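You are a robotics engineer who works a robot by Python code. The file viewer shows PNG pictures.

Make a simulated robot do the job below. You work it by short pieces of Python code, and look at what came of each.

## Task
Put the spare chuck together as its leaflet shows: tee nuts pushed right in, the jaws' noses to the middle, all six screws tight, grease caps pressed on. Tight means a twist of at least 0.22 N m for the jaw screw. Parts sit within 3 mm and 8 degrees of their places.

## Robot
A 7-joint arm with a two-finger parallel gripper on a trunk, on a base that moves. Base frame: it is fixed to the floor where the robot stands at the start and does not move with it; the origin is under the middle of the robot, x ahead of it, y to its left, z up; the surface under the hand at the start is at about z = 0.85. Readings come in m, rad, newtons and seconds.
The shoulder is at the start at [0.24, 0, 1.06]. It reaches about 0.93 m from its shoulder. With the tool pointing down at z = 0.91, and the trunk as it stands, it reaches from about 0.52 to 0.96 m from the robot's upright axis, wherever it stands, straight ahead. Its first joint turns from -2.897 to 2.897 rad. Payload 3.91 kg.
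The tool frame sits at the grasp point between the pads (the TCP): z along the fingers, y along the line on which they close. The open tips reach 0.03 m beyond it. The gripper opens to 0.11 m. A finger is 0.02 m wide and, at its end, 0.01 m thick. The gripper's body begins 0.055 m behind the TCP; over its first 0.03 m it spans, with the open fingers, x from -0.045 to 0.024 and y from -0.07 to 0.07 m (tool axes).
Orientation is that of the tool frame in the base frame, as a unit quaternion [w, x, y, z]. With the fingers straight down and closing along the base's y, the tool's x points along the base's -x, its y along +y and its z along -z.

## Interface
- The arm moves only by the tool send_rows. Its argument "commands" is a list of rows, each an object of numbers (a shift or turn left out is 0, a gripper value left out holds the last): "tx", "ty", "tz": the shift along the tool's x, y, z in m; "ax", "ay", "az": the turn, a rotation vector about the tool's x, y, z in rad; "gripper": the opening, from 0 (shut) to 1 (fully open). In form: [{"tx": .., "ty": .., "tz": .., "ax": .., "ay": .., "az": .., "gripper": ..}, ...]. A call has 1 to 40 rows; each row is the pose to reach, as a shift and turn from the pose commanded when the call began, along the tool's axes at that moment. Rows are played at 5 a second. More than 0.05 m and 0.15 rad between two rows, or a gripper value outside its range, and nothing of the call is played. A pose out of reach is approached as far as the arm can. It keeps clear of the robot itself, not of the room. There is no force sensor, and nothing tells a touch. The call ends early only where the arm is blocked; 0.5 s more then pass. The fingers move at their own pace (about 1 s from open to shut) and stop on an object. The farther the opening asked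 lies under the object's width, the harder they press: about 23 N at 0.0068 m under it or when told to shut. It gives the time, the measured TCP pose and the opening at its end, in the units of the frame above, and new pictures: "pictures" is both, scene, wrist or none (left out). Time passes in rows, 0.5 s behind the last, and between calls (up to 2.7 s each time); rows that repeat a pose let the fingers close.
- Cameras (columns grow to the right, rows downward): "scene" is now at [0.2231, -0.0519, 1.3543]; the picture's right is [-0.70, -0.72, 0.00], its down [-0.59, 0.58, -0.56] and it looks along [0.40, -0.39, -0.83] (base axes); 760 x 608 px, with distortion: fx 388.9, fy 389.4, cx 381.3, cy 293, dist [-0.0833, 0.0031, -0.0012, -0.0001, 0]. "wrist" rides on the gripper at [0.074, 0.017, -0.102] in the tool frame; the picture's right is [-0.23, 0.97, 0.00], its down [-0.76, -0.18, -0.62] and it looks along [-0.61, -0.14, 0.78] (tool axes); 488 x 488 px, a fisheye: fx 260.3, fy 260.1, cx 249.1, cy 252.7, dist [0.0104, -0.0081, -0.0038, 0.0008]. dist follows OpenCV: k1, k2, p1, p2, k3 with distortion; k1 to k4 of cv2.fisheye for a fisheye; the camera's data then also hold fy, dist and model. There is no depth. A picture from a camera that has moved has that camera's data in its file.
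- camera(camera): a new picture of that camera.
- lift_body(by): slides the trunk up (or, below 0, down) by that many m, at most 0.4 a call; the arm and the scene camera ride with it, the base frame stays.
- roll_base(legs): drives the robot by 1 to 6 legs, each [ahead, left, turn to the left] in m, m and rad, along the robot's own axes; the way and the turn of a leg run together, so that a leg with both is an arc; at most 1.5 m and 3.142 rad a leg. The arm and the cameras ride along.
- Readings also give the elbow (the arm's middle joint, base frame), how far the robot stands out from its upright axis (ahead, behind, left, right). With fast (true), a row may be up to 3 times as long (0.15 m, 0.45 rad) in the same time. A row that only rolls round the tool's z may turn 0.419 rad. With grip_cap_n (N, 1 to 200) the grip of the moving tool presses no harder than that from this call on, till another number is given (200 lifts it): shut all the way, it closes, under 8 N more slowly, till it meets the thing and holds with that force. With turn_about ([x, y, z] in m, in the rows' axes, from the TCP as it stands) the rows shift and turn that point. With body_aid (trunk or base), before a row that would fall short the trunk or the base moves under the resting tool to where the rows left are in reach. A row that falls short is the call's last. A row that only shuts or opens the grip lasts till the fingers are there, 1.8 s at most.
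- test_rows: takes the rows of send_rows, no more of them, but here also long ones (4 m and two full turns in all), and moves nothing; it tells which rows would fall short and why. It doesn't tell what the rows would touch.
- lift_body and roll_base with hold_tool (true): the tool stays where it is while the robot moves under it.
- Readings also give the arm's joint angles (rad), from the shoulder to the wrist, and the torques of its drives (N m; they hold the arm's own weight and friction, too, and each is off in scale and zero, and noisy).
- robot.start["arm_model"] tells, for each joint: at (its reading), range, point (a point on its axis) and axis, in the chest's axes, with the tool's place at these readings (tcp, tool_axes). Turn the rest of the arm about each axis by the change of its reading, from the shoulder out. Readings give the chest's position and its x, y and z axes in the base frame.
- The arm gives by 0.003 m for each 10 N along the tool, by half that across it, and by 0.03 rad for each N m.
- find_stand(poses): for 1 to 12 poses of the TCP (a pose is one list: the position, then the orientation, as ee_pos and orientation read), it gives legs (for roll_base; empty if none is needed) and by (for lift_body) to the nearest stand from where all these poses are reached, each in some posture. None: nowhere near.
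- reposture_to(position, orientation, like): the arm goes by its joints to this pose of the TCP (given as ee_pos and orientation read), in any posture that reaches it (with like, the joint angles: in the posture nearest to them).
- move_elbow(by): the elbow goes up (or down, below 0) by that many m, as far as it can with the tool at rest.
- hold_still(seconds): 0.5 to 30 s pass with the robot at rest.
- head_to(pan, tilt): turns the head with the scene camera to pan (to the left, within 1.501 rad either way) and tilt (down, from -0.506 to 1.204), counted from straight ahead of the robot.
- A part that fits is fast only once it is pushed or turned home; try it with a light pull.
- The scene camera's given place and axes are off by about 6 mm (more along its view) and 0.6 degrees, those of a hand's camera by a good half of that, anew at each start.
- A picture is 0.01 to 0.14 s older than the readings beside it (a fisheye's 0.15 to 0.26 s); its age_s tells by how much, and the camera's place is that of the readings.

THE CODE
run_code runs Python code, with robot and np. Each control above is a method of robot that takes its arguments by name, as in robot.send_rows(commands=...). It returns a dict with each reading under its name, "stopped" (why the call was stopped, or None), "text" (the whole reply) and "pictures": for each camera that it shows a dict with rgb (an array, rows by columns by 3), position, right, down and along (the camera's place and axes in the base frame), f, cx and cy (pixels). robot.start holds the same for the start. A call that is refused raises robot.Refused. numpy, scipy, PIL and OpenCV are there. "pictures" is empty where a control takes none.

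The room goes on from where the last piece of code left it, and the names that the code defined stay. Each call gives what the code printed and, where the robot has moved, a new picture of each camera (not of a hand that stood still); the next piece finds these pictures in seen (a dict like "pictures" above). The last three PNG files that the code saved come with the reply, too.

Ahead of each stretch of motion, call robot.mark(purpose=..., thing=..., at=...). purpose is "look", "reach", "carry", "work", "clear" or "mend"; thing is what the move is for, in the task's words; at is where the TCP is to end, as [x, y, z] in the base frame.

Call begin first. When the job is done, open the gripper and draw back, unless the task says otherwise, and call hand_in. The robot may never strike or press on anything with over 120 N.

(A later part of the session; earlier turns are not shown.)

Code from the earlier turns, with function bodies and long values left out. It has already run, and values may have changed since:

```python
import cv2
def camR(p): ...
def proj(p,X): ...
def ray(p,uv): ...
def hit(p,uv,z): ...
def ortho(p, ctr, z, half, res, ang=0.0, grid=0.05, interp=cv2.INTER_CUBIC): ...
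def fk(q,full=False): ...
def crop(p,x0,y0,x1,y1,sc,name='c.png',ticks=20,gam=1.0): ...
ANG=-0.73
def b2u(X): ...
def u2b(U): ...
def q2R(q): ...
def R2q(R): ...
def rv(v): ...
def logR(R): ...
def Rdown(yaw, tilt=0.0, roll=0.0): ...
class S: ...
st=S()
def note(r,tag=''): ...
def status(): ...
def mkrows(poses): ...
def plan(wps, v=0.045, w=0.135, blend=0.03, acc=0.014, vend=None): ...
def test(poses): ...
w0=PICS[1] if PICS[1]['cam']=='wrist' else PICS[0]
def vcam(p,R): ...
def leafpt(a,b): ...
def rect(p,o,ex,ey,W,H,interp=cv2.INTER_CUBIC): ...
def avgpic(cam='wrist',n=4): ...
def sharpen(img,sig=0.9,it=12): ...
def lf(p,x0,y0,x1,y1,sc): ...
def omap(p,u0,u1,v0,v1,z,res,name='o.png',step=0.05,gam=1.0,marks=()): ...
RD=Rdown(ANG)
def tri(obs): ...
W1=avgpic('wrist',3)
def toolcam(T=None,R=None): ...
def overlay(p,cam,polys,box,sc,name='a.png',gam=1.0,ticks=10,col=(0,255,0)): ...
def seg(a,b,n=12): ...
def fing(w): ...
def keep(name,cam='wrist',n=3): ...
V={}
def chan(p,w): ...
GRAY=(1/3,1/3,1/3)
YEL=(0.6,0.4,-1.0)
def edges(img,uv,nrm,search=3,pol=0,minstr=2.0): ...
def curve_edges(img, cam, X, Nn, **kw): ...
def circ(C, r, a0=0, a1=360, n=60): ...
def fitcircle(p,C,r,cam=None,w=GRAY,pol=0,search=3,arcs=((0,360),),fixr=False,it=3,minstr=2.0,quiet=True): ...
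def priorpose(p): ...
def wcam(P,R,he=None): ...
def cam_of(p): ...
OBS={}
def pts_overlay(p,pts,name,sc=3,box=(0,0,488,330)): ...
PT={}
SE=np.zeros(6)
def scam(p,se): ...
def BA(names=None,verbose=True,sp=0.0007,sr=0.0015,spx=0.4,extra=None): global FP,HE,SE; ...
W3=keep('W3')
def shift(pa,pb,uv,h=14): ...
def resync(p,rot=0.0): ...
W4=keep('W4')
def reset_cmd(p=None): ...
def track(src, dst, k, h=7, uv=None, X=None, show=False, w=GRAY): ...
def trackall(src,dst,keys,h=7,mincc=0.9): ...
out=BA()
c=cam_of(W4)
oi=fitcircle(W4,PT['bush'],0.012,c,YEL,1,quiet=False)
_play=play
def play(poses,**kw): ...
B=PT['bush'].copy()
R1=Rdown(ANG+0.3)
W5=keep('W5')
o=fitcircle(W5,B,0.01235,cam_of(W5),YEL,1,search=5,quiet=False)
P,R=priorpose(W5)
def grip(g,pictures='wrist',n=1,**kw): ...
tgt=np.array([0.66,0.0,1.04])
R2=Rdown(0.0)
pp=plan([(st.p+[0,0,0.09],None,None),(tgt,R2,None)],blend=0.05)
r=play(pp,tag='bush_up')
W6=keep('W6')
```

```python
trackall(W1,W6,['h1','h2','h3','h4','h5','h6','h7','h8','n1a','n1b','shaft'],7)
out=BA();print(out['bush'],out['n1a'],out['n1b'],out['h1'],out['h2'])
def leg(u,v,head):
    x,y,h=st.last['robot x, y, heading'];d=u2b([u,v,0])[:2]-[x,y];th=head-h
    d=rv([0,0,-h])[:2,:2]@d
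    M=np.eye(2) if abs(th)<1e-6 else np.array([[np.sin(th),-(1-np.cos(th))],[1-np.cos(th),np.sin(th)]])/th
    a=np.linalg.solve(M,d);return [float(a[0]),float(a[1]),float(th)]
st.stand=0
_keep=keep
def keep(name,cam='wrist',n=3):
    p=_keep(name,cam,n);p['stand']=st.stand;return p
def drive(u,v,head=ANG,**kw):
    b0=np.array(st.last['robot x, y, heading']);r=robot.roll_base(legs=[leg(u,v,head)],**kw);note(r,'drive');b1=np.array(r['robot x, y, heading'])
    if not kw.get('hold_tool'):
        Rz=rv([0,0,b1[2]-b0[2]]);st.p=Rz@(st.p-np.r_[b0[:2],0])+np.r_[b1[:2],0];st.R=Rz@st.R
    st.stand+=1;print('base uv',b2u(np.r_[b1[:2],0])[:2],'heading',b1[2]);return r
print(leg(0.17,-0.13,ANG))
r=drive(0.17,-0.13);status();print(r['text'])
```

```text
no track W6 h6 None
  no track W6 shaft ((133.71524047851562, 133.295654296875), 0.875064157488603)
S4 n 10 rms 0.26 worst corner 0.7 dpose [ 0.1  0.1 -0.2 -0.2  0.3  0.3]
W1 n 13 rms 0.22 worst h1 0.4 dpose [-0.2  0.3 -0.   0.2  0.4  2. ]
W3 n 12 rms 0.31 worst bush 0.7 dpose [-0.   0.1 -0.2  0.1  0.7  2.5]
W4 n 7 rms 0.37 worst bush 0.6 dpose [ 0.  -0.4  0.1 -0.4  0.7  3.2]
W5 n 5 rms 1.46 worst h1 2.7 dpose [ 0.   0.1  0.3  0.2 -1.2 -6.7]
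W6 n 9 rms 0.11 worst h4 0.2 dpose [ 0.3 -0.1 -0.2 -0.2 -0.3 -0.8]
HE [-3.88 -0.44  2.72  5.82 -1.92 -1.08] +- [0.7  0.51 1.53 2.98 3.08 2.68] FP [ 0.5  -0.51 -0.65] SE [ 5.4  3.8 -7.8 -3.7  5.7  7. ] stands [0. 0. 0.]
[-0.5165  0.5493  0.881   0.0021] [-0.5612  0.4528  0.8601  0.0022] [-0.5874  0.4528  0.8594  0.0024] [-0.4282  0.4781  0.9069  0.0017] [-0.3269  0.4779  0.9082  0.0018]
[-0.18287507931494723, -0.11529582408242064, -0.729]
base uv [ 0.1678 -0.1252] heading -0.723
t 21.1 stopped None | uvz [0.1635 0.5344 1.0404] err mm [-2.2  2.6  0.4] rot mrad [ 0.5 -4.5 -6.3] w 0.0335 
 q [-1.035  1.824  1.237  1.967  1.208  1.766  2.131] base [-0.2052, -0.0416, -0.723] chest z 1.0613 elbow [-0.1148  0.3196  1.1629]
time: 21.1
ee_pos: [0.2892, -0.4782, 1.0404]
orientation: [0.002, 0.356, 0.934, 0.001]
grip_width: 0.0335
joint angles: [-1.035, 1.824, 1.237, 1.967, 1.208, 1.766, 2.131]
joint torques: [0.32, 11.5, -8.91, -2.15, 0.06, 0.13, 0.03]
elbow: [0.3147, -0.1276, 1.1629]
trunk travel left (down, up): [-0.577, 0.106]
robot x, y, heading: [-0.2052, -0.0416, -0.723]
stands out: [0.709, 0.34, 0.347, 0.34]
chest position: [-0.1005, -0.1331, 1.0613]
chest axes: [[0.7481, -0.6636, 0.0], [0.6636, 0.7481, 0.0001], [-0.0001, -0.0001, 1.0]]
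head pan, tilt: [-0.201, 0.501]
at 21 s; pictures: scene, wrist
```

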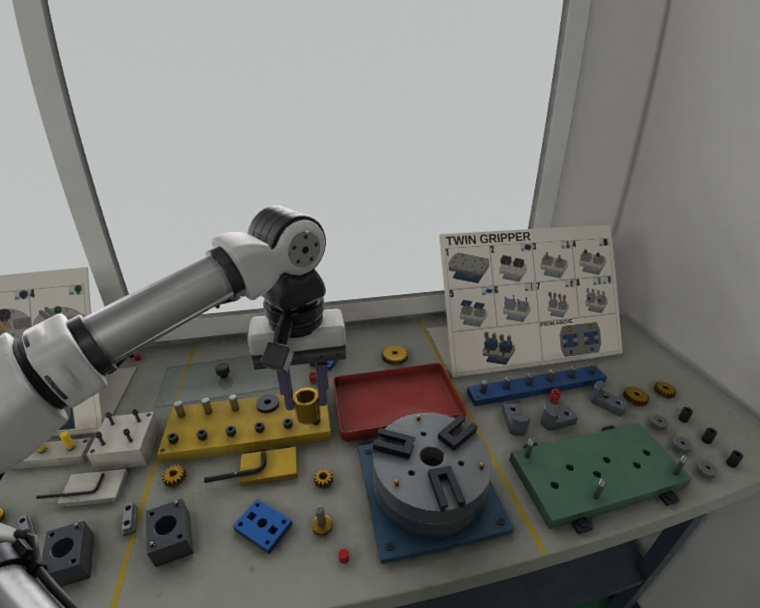

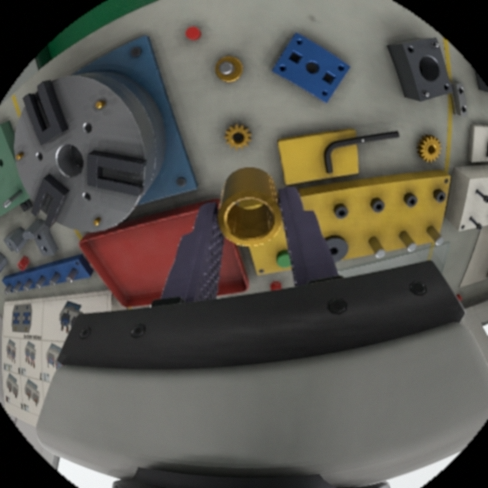

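```python
for k in [k for (n,k) in OBS if n=='W5']: del OBS[('W5',k)]
out=BA(verbose=False);print(out['bush'],out['n1a'],out['n1b'],out['h1'],out['h2'])
W7=keep('W7');S8=keep('S8','scene',4)
crop(S8,345,370,645,570,5.4,'a.png',10,0.8)
omap(scam(S8,SE)|{'rgb':S8['rgb']},-0.2,0.85,0.3,0.95,0.846,0.00065,gam=0.8)
```

```text
HE [-4.07 -0.75  2.65  4.06 -0.56 -1.9 ] +- [0.73 0.54 1.53 3.16 3.26 2.75] FP [ 0.48 -0.52 -0.64] SE [ 4.5  3.6 -7.  -4.8  7.3  7.5] stands [0. 0. 0.]
[-0.5162  0.5495  0.8804  0.0023] [-0.562   0.4528  0.8592  0.0025] [-0.5885  0.4529  0.858   0.0026] [-0.4283  0.4777  0.9072  0.0018] [-0.3271  0.4777  0.9081  0.0019]
at 21 s; pictures: a.png, o.png
```

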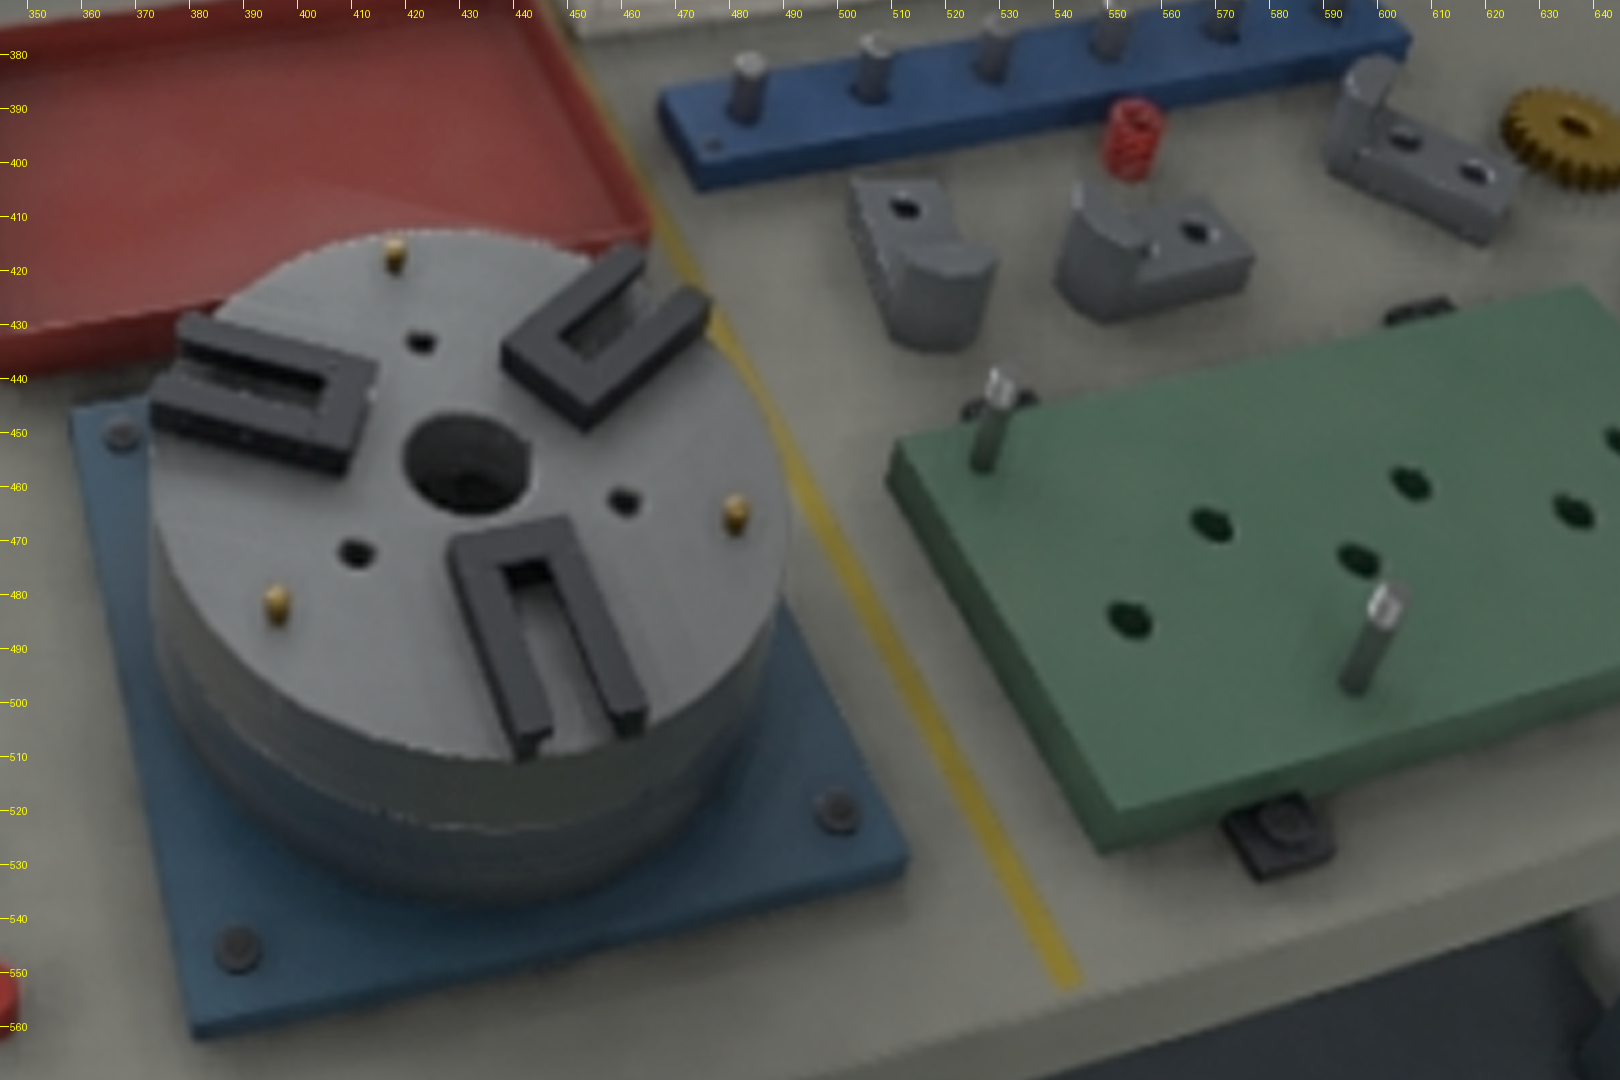

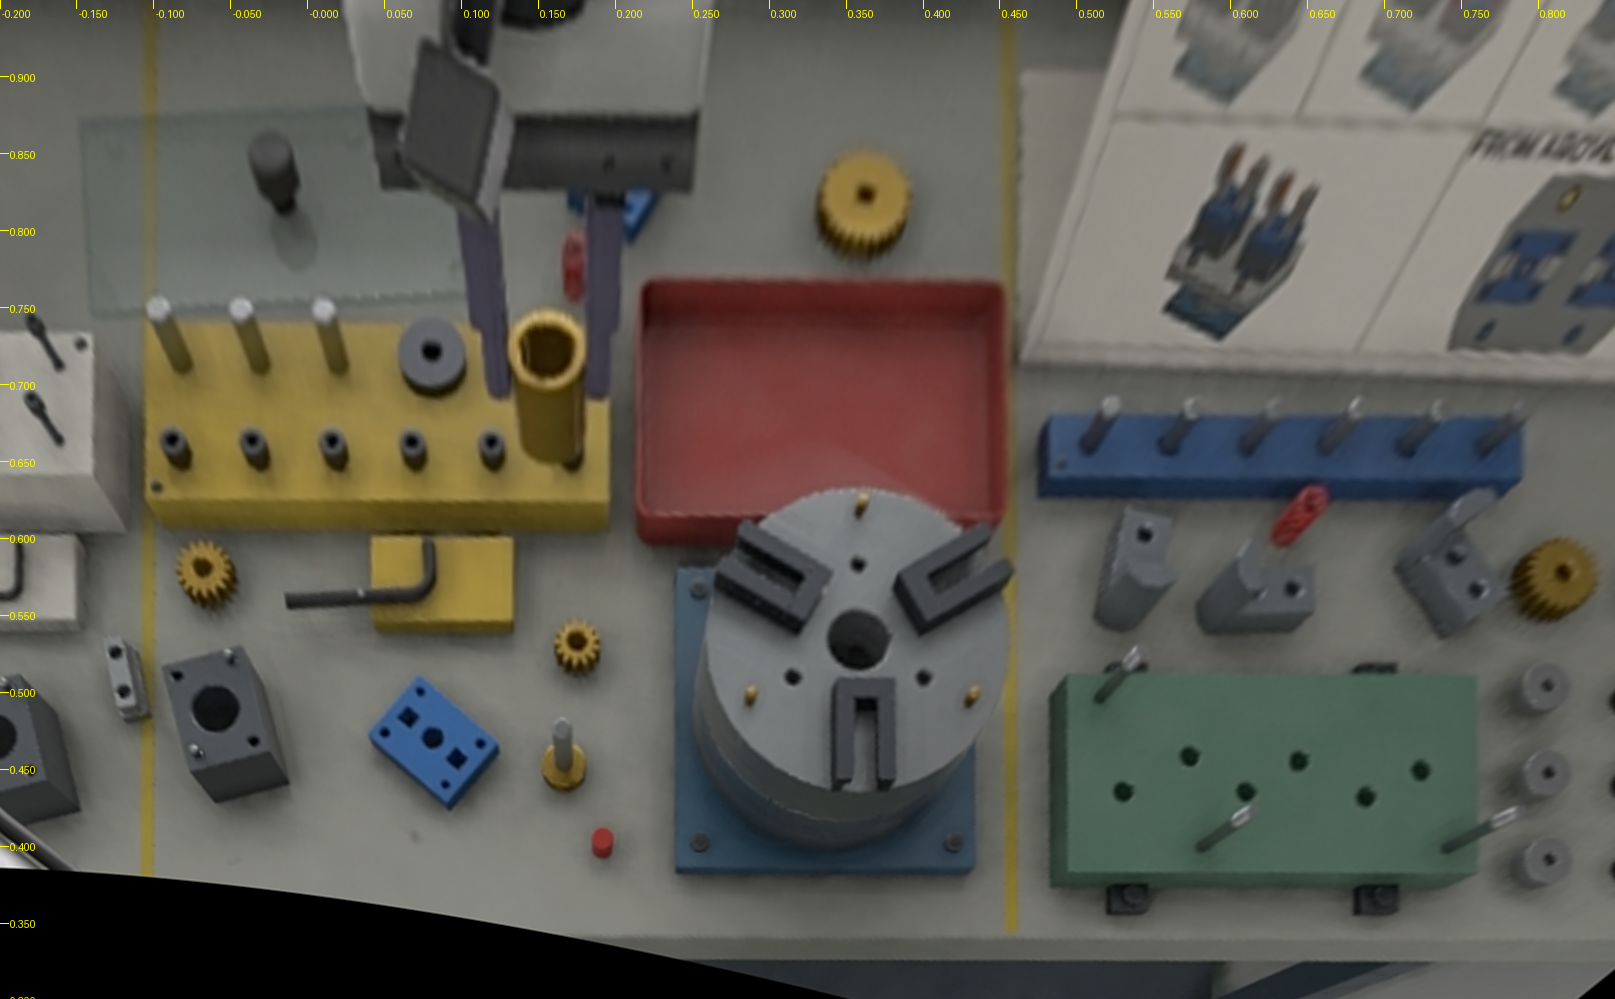

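```python
crop(W7,0,30,210,250,6,'a.png',10,0.8)
crop(W7,260,110,470,280,6.5,'b.png',10,0.8)
```

```text
at 21 s; pictures: a.png, b.png
```

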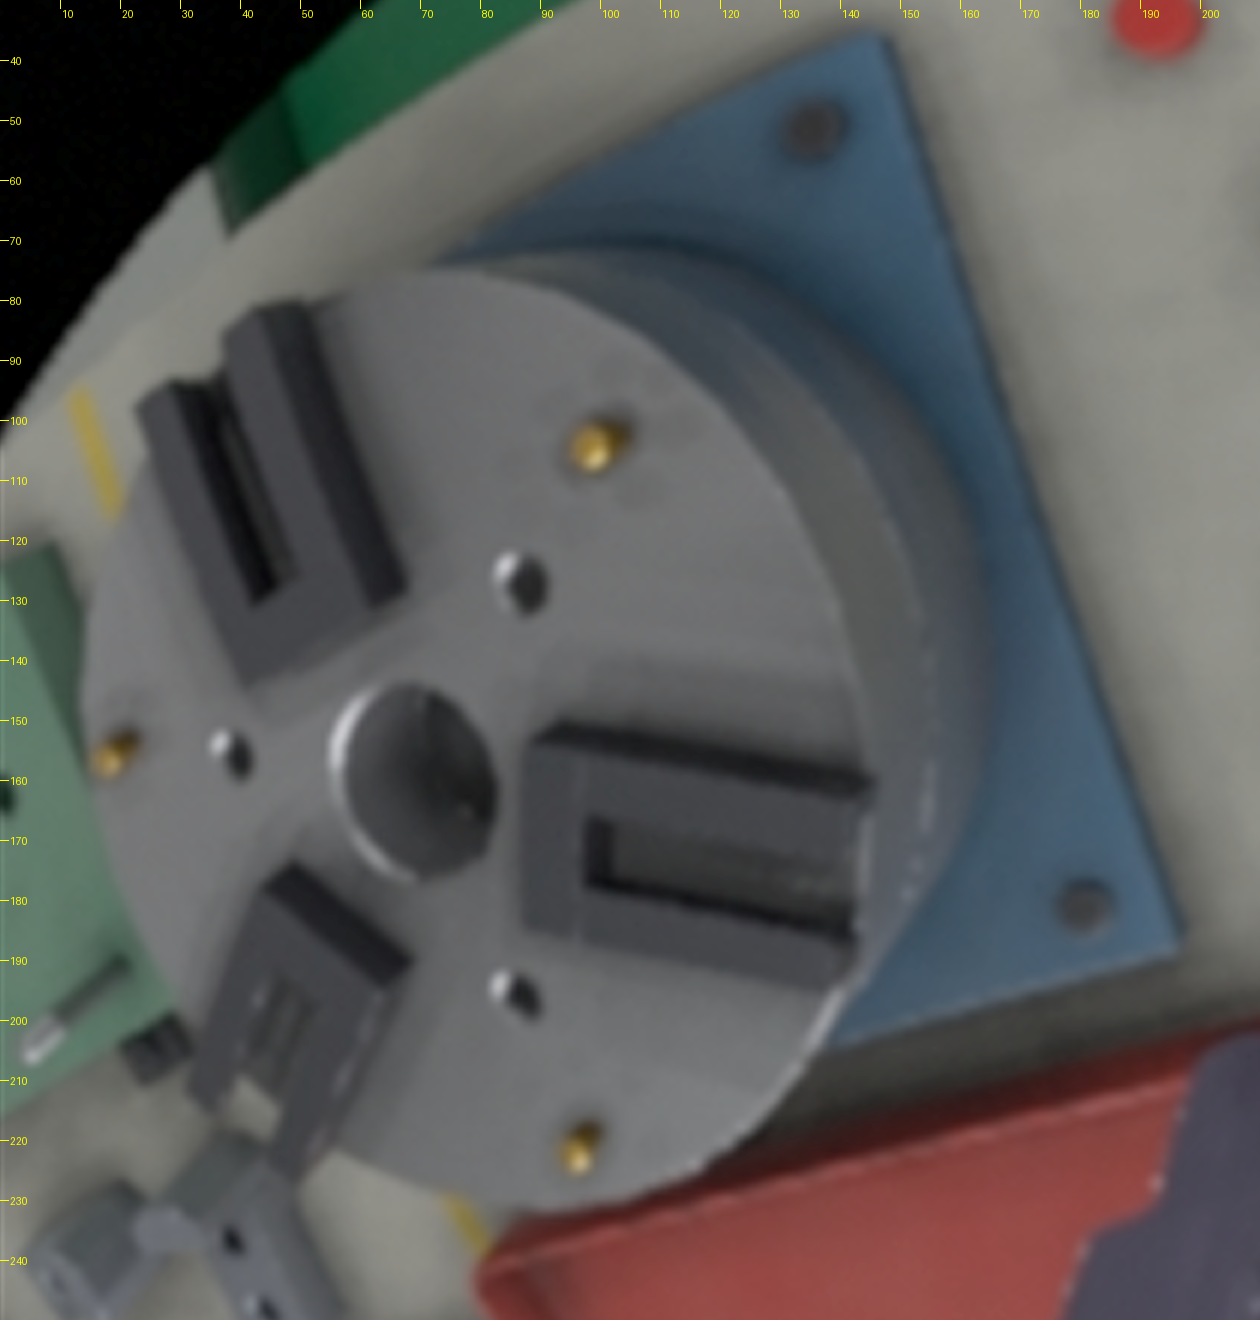

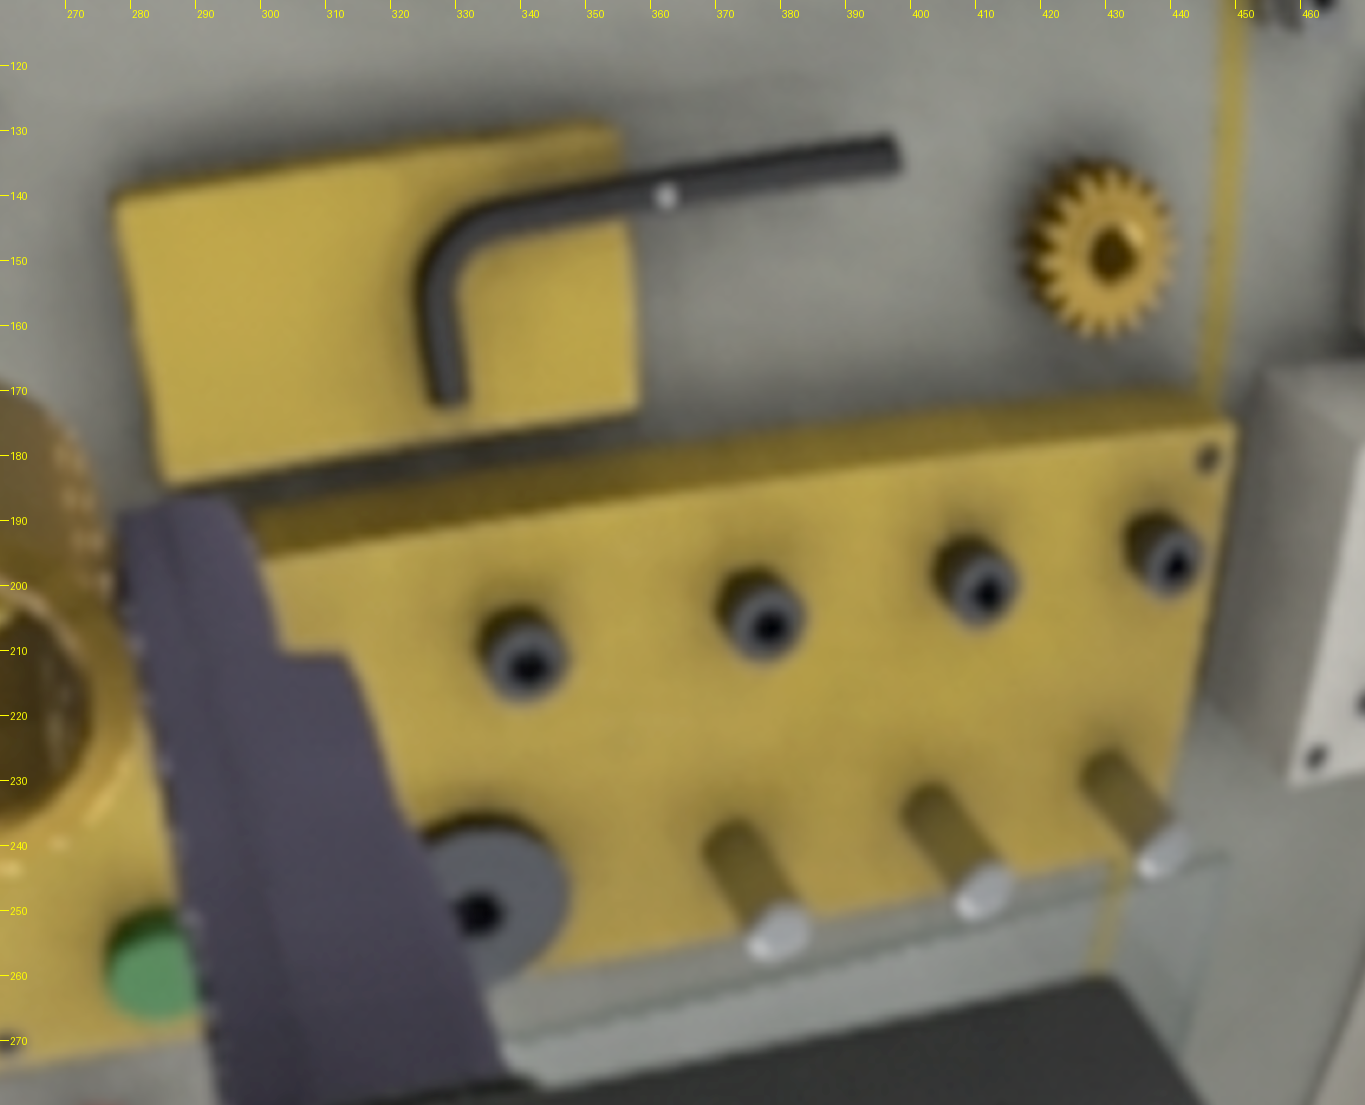

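```python
crop(S8,150,385,360,570,6,'a.png',10,0.8)
crop(w0,40,45,290,280,5.5,'b.png',10,0.8)
```

```text
at 21 s; pictures: a.png, b.png
```

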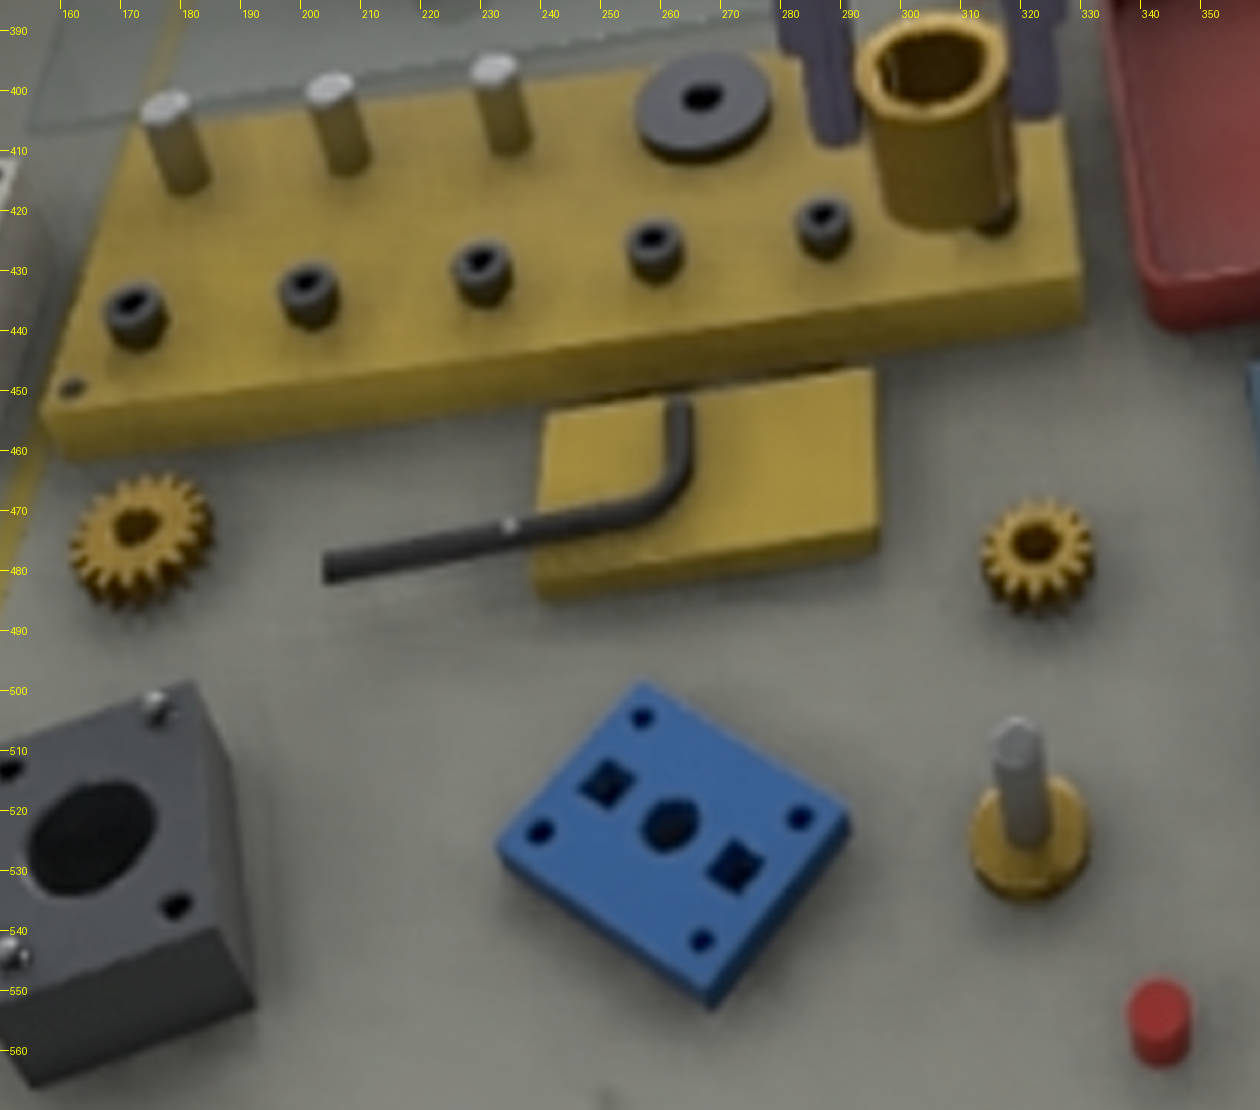

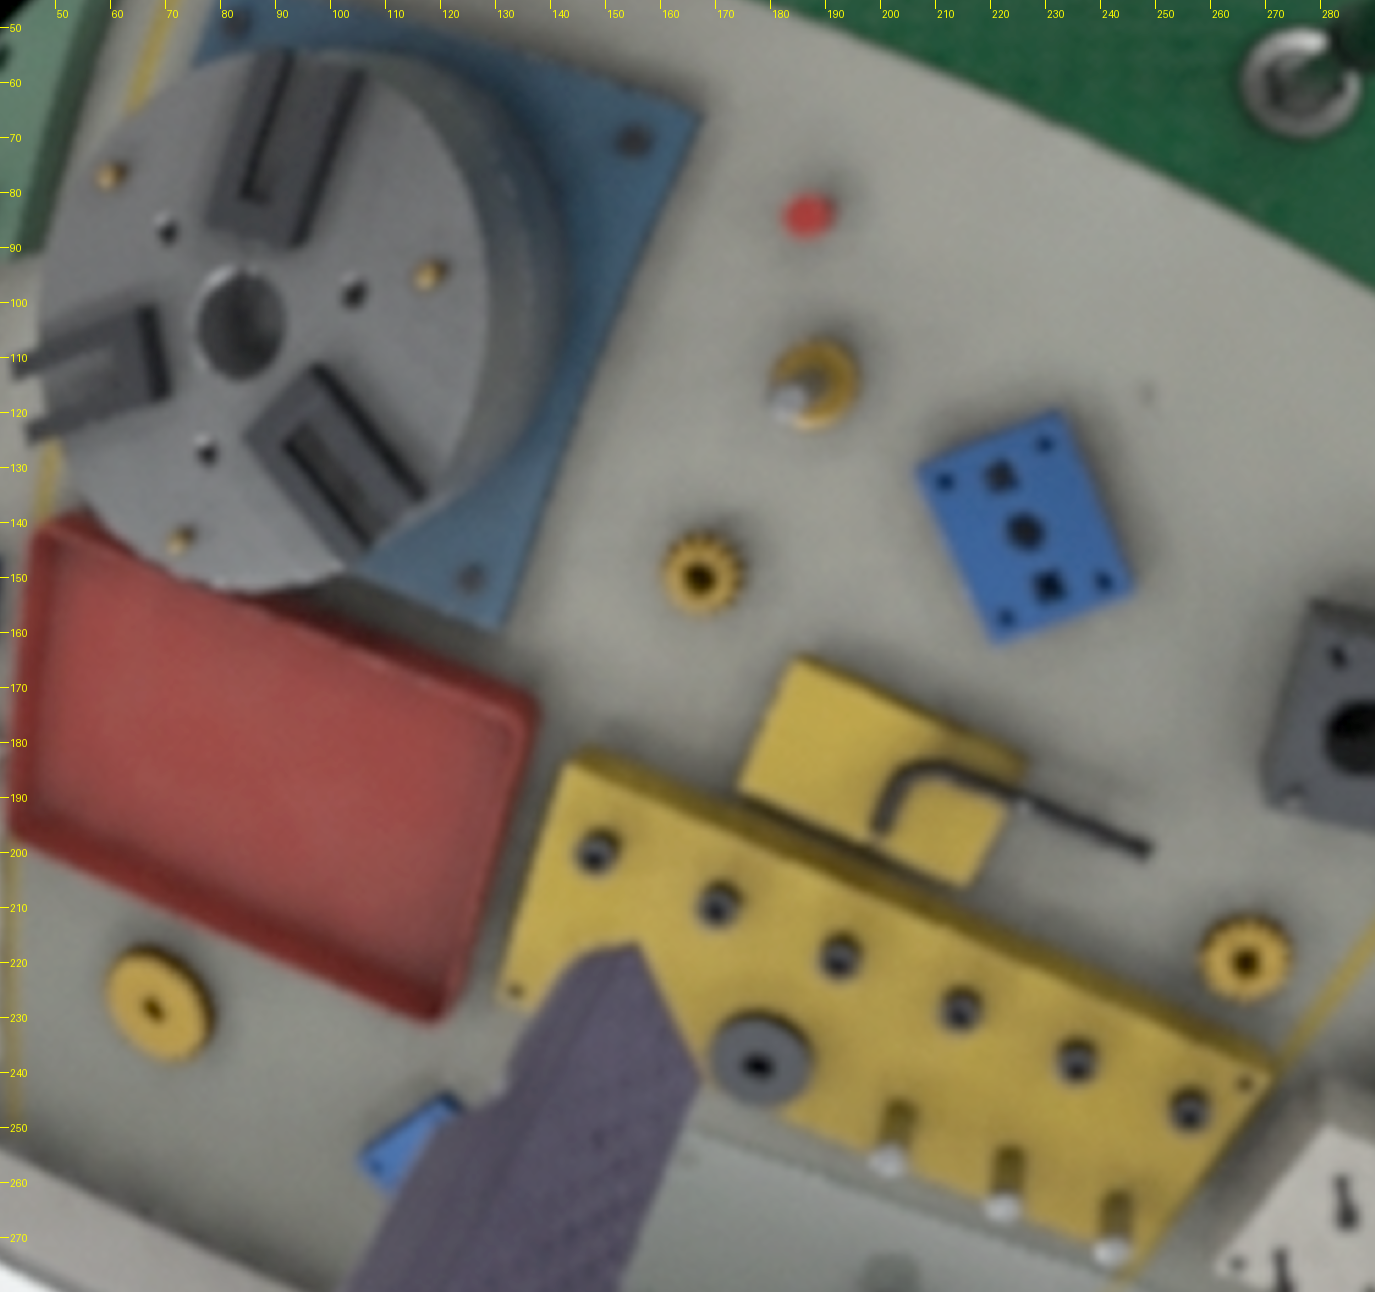

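```python
def addobs(n,x0,y0,sc,**kw):
    for k,(a,b) in kw.items(): OBS[(n,k)]=(x0+a/sc,y0+b/sc)
addobs('S8',345,370,5.4,bore=(467,465),phF=(421,342),phR=(624,501),phL=(357,553),niF=(395,248),niR=(735,506),niL=(277,596),bNL=(238,948),bFL=(121,435))
addobs('S8',150,385,6,p1=(166,107),p2=(330,88),p3=(494,69),s1=(132,301),s2=(306,280),s3=(480,259),s4=(653,237),s5=(823,214),cov=(702,97),dot=(510,525),g2=(136,527),g3=(1037,543),bp1=(642,717),bp2=(540,832),bp3=(800,817),bp4=(702,940),bp0=(670,825),sh2=(1016,741),cap1=(1159,1008),rk1=(72,388))
addobs('W7',0,30,6,bore=(413,780),phL=(521,583),phR=(231,754),phF=(515,994),niL=(593,448),niR=(109,761),niF=(578,1155),bNL=(815,130),bFL=(1084,906))
addobs('W7',260,110,6.5,s4=(527,665),s3=(767,624),s2=(984,591),s1=(1172,563),p3=(779,932),p2=(984,892),p1=(1163,854),cov=(478,912),dot=(666,196),g2=(1113,255),rk1=(1208,459))
addobs('w0',40,45,5.5,bore=(240,322),phR=(167,230),phL=(353,292),phF=(206,452),niR=(108,178),niL=(425,278),niF=(178,543),bNL=(633,141),bFL=(471,578),s6=(595,855),s5=(717,909),s4=(840,961),s3=(960,1012),s2=(1077,1064),s1=(1190,1114),cov=(758,1066),p3=(887,1163),p2=(1002,1209),p1=(1112,1252),dot=(1023,805),g2=(1246,962),g3=(700,577),bp4=(1045,444),bp3=(945,482),bp1=(1006,619),bp2=(1104,581),bp0=(1025,531),sh2=(790,401),cap1=(805,217),rk1=(1244,1083))
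for k in ['bp0','bp1','bp2','bp3','bp4','g3','sh2','cap1','s5']:
    PT[k]=tri([(cam_of(V[n]),OBS[(n,k)]) for n in ('w0','S8')])[0]
trackall(w0,W7,['bp0','bp1','bp2','bp3','bp4','g3'],5,0.85)
out=BA()
for k,v in out.items():
    if k[0] not in 'hn' or k[:2]=='ni': print(k,v)
```

```text
no track W7 bp0 ((120.4456558227539, 91.01882934570312), 0.4560649807293976)
  no track W7 bp1 ((128.55453491210938, 101.12459564208984), 0.3998027870086654)
  no track W7 bp2 ((159.19766235351562, 107.28667449951172), 0.5846955911907533)
  no track W7 bp4 ((100.11174011230469, 69.56391143798828), 0.4814247286007797)
  no track W7 g3 ((73.012939453125, 159.7630615234375), 0.6328013581859047)
Traceback (most recent call last):
  File "code33", line 12, in <module>
    out=BA()
  File "code20", line 50, in BA
    sd=np.sqrt(np.diag(np.linalg.inv(s.jac.T@s.jac)));c=cams(x);X=x[i1:].reshape(-1,3)
                       ~~~~~~~~~~~~~^^^^^^^^^^^^^^^
numpy.linalg.LinAlgError: Singular matrix
at 21 s; pictures: none, as the robot has not moved
```

```python
def stamp(p):
    p['tp']=st.mp.copy();p['tR']=st.mR.copy();p['w']=st.w;p['q']=st.q.copy();p['base']=np.array(st.last['robot x, y, heading']);p['t']=st.last['time'];p.pop('pose',None);p.pop('fit',None)
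def keep(name,cam='wrist',n=3):
    p=_keep(name,cam,n);p['stand']=st.stand;stamp(p);return p
stamp(W7);reset_cmd(W7)
OBS.pop(('W7','bp3'),None)
for k in list(PT):
    if k[0]!='h' and k not in('bush','corner','gear','n1a','n1b','shaft','bp0','bp1','bp2','bp3','bp4','g3'): PT.pop(k)
for k in ['bp0','bp1','bp2','bp3','bp4','g3']:
    PT[k],e=tri([(cam_of(V[n]),OBS[(n,k)]) for n in ('w0','S8')]);print(k,b2u(PT[k]),e)
trackall(w0,W7,['bp0','bp1','bp2','bp3','bp4','g3'],5,0.85)
out=BA()
for k,v in out.items():
    if k[0] not in 'hn' or k[:2]=='ni': print(k,v)
```

```text
bp0 [0.0797 0.4575 0.8806] [array([-2.6, -0.3]), array([-3.1,  1.5])]
bp1 [0.0719 0.4855 0.8813] [array([-2.5, -0.3]), array([-3. ,  1.4])]
bp2 [0.0509 0.46   0.8818] [array([-2.4, -0.4]), array([-3. ,  1.2])]
bp3 [0.1084 0.4551 0.8792] [array([-2.8, -0.2]), array([-3.2,  1.8])]
bp4 [0.087  0.4311 0.8774] [array([-2.7, -0.4]), array([-3.3,  1.6])]
g3 [0.1663 0.5168 0.8793] [array([-3.4,  0.2]), array([-3.3,  2.5])]
  no track W7 bp0 ((323.5771179199219, 54.996055603027344), 0.5405857985241275)
  no track W7 bp1 ((328.2275695800781, 78.77236938476562), 0.835978836287467)
  no track W7 bp2 None
  no track W7 bp3 ((294.9640197753906, 58.10862731933594), 0.8153754945511448)
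  no track W7 bp4 None
  no track W7 g3 ((242.0956573486328, 124.88050079345703), 0.6095284404187535)
S4 n 10 rms 0.32 worst corner 0.7 dpose [ 0.4  0.1 -0.5 -0.5  0.6  0.3]
S8 n 29 rms 0.20 worst s1 0.4 dpose [-0.4  0.1  0.4  0.5 -0.2 -0.2]
W1 n 13 rms 0.18 worst corner 0.4 dpose [-0.2  0.2  0.   0.4 -0.2  0.5]
W3 n 12 rms 0.16 worst shaft 0.3 dpose [-0.1  0.2 -0.1 -0.1  0.8  0.8]
W4 n 7 rms 0.13 worst shaft 0.3 dpose [-0.1 -0.5  0.6 -0.5  0.5  0.4]
W6 n 9 rms 0.18 worst n1b 0.3 dpose [ 0.7  0.3 -0.6  0.1 -0.9 -1.4]
W7 n 20 rms 0.19 worst p3 0.3 dpose [ 0.   0.1 -0.4  0.3 -0.4  0.1]
w0 n 29 rms 0.32 worst p3 0.7 dpose [-0.3 -0.1  0.5 -0.4  0.4 -0.2]
HE [-4.09 -0.61  2.21  4.71  0.24 -1.44] +- [0.69 0.47 1.52 2.62 2.8  2.69] FP [ 0.54 -0.51 -0.87] SE [-0.3  7.8 -3.1  1.8  9.4  2.2] stands [ 0.3  0.7 -0.9  0.   0.   0. ]
bFL [0.2504 0.5583 0.8626 0.0032]
bNL [0.2511 0.3998 0.8608 0.0027]
bore [0.3301 0.4785 0.9265 0.0025]
bp0 [0.0832 0.465  0.86   0.0037]
bp1 [0.0751 0.4951 0.8589 0.0038]
bp2 [0.0531 0.4683 0.8598 0.0037]
bp3 [0.1132 0.4618 0.86   0.0036]
bp4 [0.0909 0.4368 0.8582 0.0036]
bush [-0.5163  0.5494  0.8814  0.0022]
cap1 [0.1901 0.4024 0.8601 0.0034]
corner [-0.4591  0.4932  0.9082  0.0021]
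cov [0.0855 0.688  0.88   0.0049]
dot [0.0405 0.5497 0.8684 0.0031]
g2 [-0.0607  0.5707  0.8612  0.0032]
g3 [0.1739 0.5258 0.8609 0.0038]
gear [-0.6031  0.5469  0.8578  0.0032]
niF [0.3304 0.5502 0.9333 0.0026]
niL [0.2697 0.4451 0.934  0.0024]
niR [0.3905 0.4455 0.9338 0.0025]
p1 [-0.0691  0.6905  0.8996  0.0035]
p2 [-0.0214  0.6906  0.8997  0.0037]
p3 [0.0263 0.6915 0.8986 0.0041]
phF [0.3297 0.5201 0.928  0.0026]
phL [0.2941 0.4581 0.9269 0.0025]
phR [0.3659 0.4577 0.9278 0.0025]
rk1 [-0.0849  0.613   0.8704  0.0034]
s1 [-0.0683  0.6283  0.8839  0.0033]
s2 [-0.0203  0.628   0.8845  0.0034]
s3 [0.0275 0.6279 0.8844 0.0036]
s4 [0.075  0.6288 0.8836 0.0038]
s5 [0.1227 0.6277 0.885  0.0045]
sh2 [0.1652 0.4506 0.8932 0.0033]
shaft [-0.3286  0.5244  0.8912  0.0018]
at 21 s; pictures: none, as the robot has not moved
```

```python
def go(wps,settle=1,pictures='wrist',tag='',check=True,pk={},**kw):
    pp=plan(wps,**kw);pp+=[pp[-1]]*settle
    if check:
        t=test(pp)
        if 'every row is in reach' not in t: print('NOT MOVED:',t);raise RuntimeError('unreachable')
    return play(pp,pictures=pictures,tag=tag,**pk)
resync(W7,1.0)
CC=PT['bore'].copy()
robot.mark(purpose="carry",thing="brass bush",at=[float(CC[0]),float(CC[1]),0.972])
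r=go([(np.r_[CC[:2],1.03],RD,None),(np.r_[CC[:2],1.005],RD,None)]);status()
W8=keep('W8')
crop(W8,90,40,420,320,4.6,'a.png',10,0.75)
```

```text
t 22.9 stopped None | uvz [0.3339 0.4781 1.0052] err mm [-2.8 -2.7  0.2] rot mrad [-3.3 -3.   4.3] w 0.0335 
 q [-0.672  1.887  1.335  2.079  1.185  1.613  1.689] base [-0.2055, -0.0416, -0.723] chest z 1.0613 elbow [-0.0188  0.3989  1.1826]
at 23 s; pictures: scene, wrist, a.png
```

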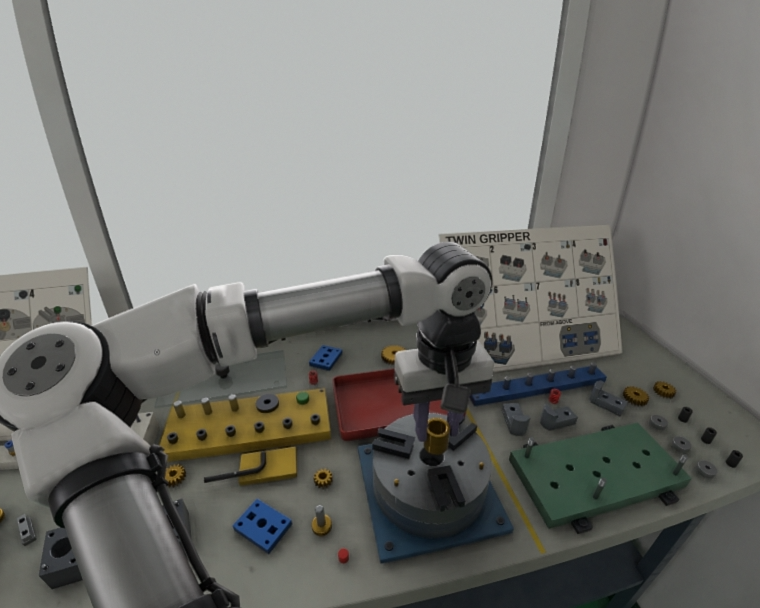

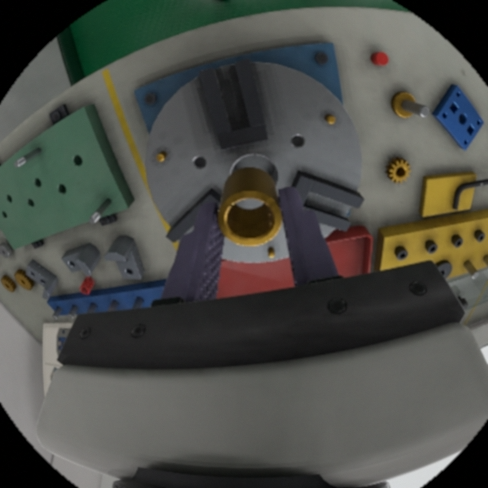

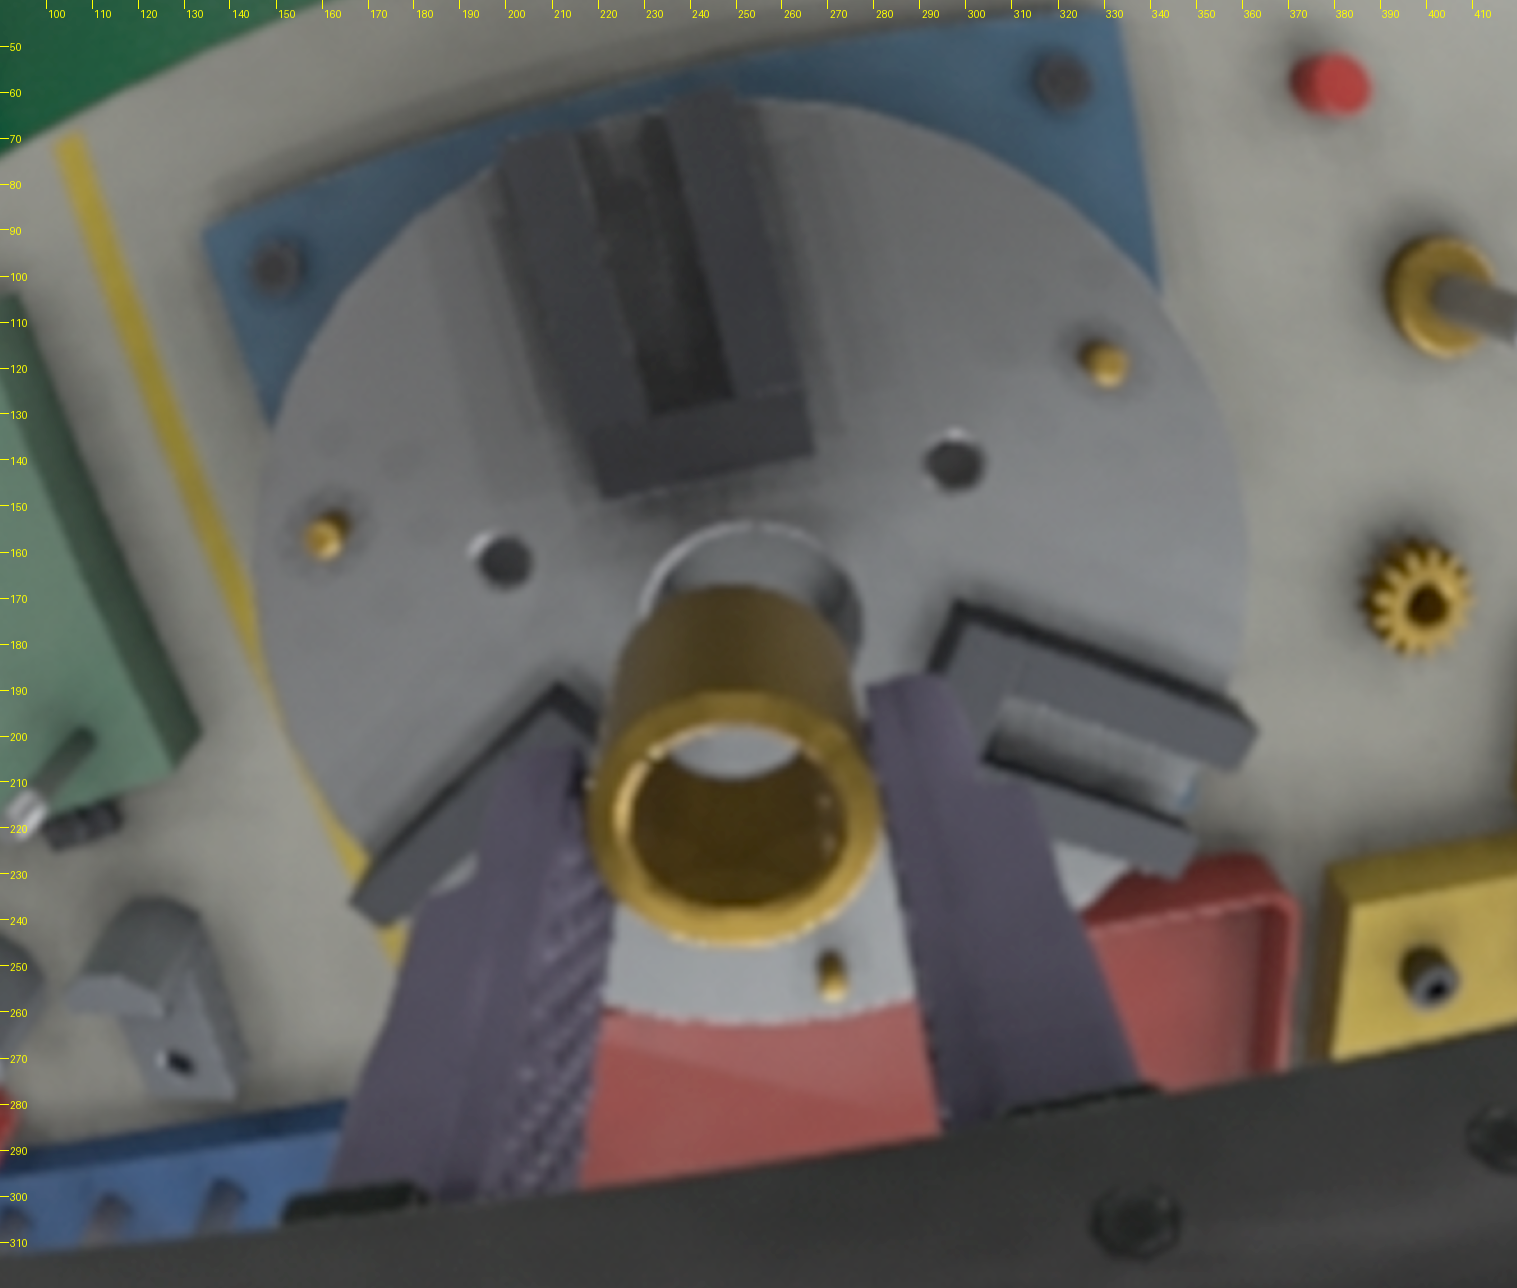

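```python
addobs('W8',90,40,4.6,phR=(502,560),phL=(954,461),niR=(323,540),niL=(1108,366),niF=(834,987),bNL=(1061,80),bNR=(275,268),g3=(1426,604),cap1=(1340,87),s6=(1436,987))
addobs('S8',345,370,5.4,bNR=(837,810));addobs('w0',40,45,5.5,bNR=(233,20))
S9=keep('S9','scene',3)
import time
t0=time.time();out=BA(verbose=False)
trackall(W8,W7,['g3'],8);trackall(S8,W7,['bp0','bp1','bp2','bp3','bp4'],5,0.85);trackall(W7,W8,['bp0','bp1','bp2','bp3','bp4','s5','s4','s3'],5,0.85)
out=BA();print(time.time()-t0)
for k in ['bore','phF','phL','phR','niF','niL','niR','bNL','bNR','bFL','s6','cap1']: print(k,out[k])
zf=np.mean([PT[k][2] for k in('phF','phL','phR','bore')]);CC=np.r_[np.mean([PT[k][:2] for k in('phF','phL','phR')],0),zf];print(b2u(CC))
for p,arcs in((W8,((-10,15),(80,100),(165,255),(290,350))),(W7,((-20,10),(50,130),(170,250))),(S8,((50,130),(170,250),(290,360)))):
    o=fitcircle(p,CC,0.087,cam_of(p),GRAY,0,search=3,arcs=arcs,quiet=False)
omap(cam_of(W8)|{'rgb':W8['rgb']},0.23,0.43,0.38,0.58,zf+0.0115,0.0002,step=0.01,gam=0.7)
```

```text
HE [-3.7  -1.08  2.09  1.52 -1.8  -2.1 ] +- [0.68 0.43 1.52 2.36 2.72 2.48] FP [ 0.59 -0.48 -0.89] SE [ 1.8  9.1 -3.4  3.   6.7  5.3] stands [ 0.3  0.4 -0.8  0.   0.   0. ]
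  no track W8 bp2 None
  no track W8 bp3 ((444.1695861816406, 115.7891616821289), 0.8496298223219666)
  no track W8 s4 ((457.6468811035156, 242.8601837158203), 0.8124833934132968)
  no track W8 s3 None
S4 n 10 rms 0.31 worst corner 0.7 dpose [ 0.4  0.  -0.4 -0.2  0.9  0.3]
S8 n 30 rms 0.23 worst g3 0.4 dpose [-0.3  0.2  0.3  0.4 -0.6 -0. ]
W1 n 13 rms 0.18 worst corner 0.4 dpose [-0.4  0.2 -0.   0.4 -0.   0.6]
W3 n 12 rms 0.16 worst shaft 0.3 dpose [-0.1  0.2 -0.1 -0.   0.8  0.9]
W4 n 7 rms 0.13 worst shaft 0.3 dpose [-0.  -0.3  0.7 -0.4  0.5  0.4]
W6 n 9 rms 0.21 worst n1b 0.4 dpose [ 0.7  0.1 -0.7 -0.1 -0.9 -1.6]
W7 n 26 rms 0.18 worst niL 0.3 dpose [ 0.5  0.2 -1.6  0.5 -0.6 -0.3]
W8 n 13 rms 0.19 worst bp4 0.3 dpose [-0.5 -0.1  1.4  0.4  0.1  0.6]
w0 n 31 rms 0.35 worst p3 0.7 dpose [-0.2 -0.1  0.3 -0.3 -0.3 -0.3]
HE [-3.67 -1.15  2.02  1.16 -1.83 -2.38] +- [0.67 0.42 1.52 2.33 2.7  2.46] FP [ 0.6  -0.48 -0.91] SE [ 2.1  9.8 -3.5  4.2  6.5  5.3] stands [ 0.5  0.4 -1.2  0.   0.   0. ]
5.98990535736084
bore [0.33   0.479  0.9241 0.0021]
phF [0.3296 0.5207 0.9256 0.0022]
phL [0.294  0.4584 0.9246 0.0019]
phR [0.3658 0.4583 0.9253 0.002 ]
niF [0.33   0.5507 0.9312 0.002 ]
niL [0.2698 0.4454 0.9313 0.0019]
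niR [0.3905 0.4457 0.9313 0.0021]
bNL [0.2507 0.4001 0.8582 0.0021]
bNR [0.4104 0.4005 0.8589 0.0025]
bFL [0.2498 0.5591 0.8604 0.0027]
s6 [0.1698 0.6295 0.8809 0.0024]
cap1 [0.1895 0.4034 0.8565 0.0022]
[0.3298 0.4792 0.9249]
  circle uvz [0.3299 0.4775 0.9249] r 86.03 mm rms 0.24 px n 12
  circle uvz [0.3294 0.4803 0.9249] r 84.22 mm rms 0.24 px n 31
  circle uvz [0.33   0.4792 0.9249] r 84.29 mm rms 0.23 px n 32
at 23 s; pictures: o.png
```

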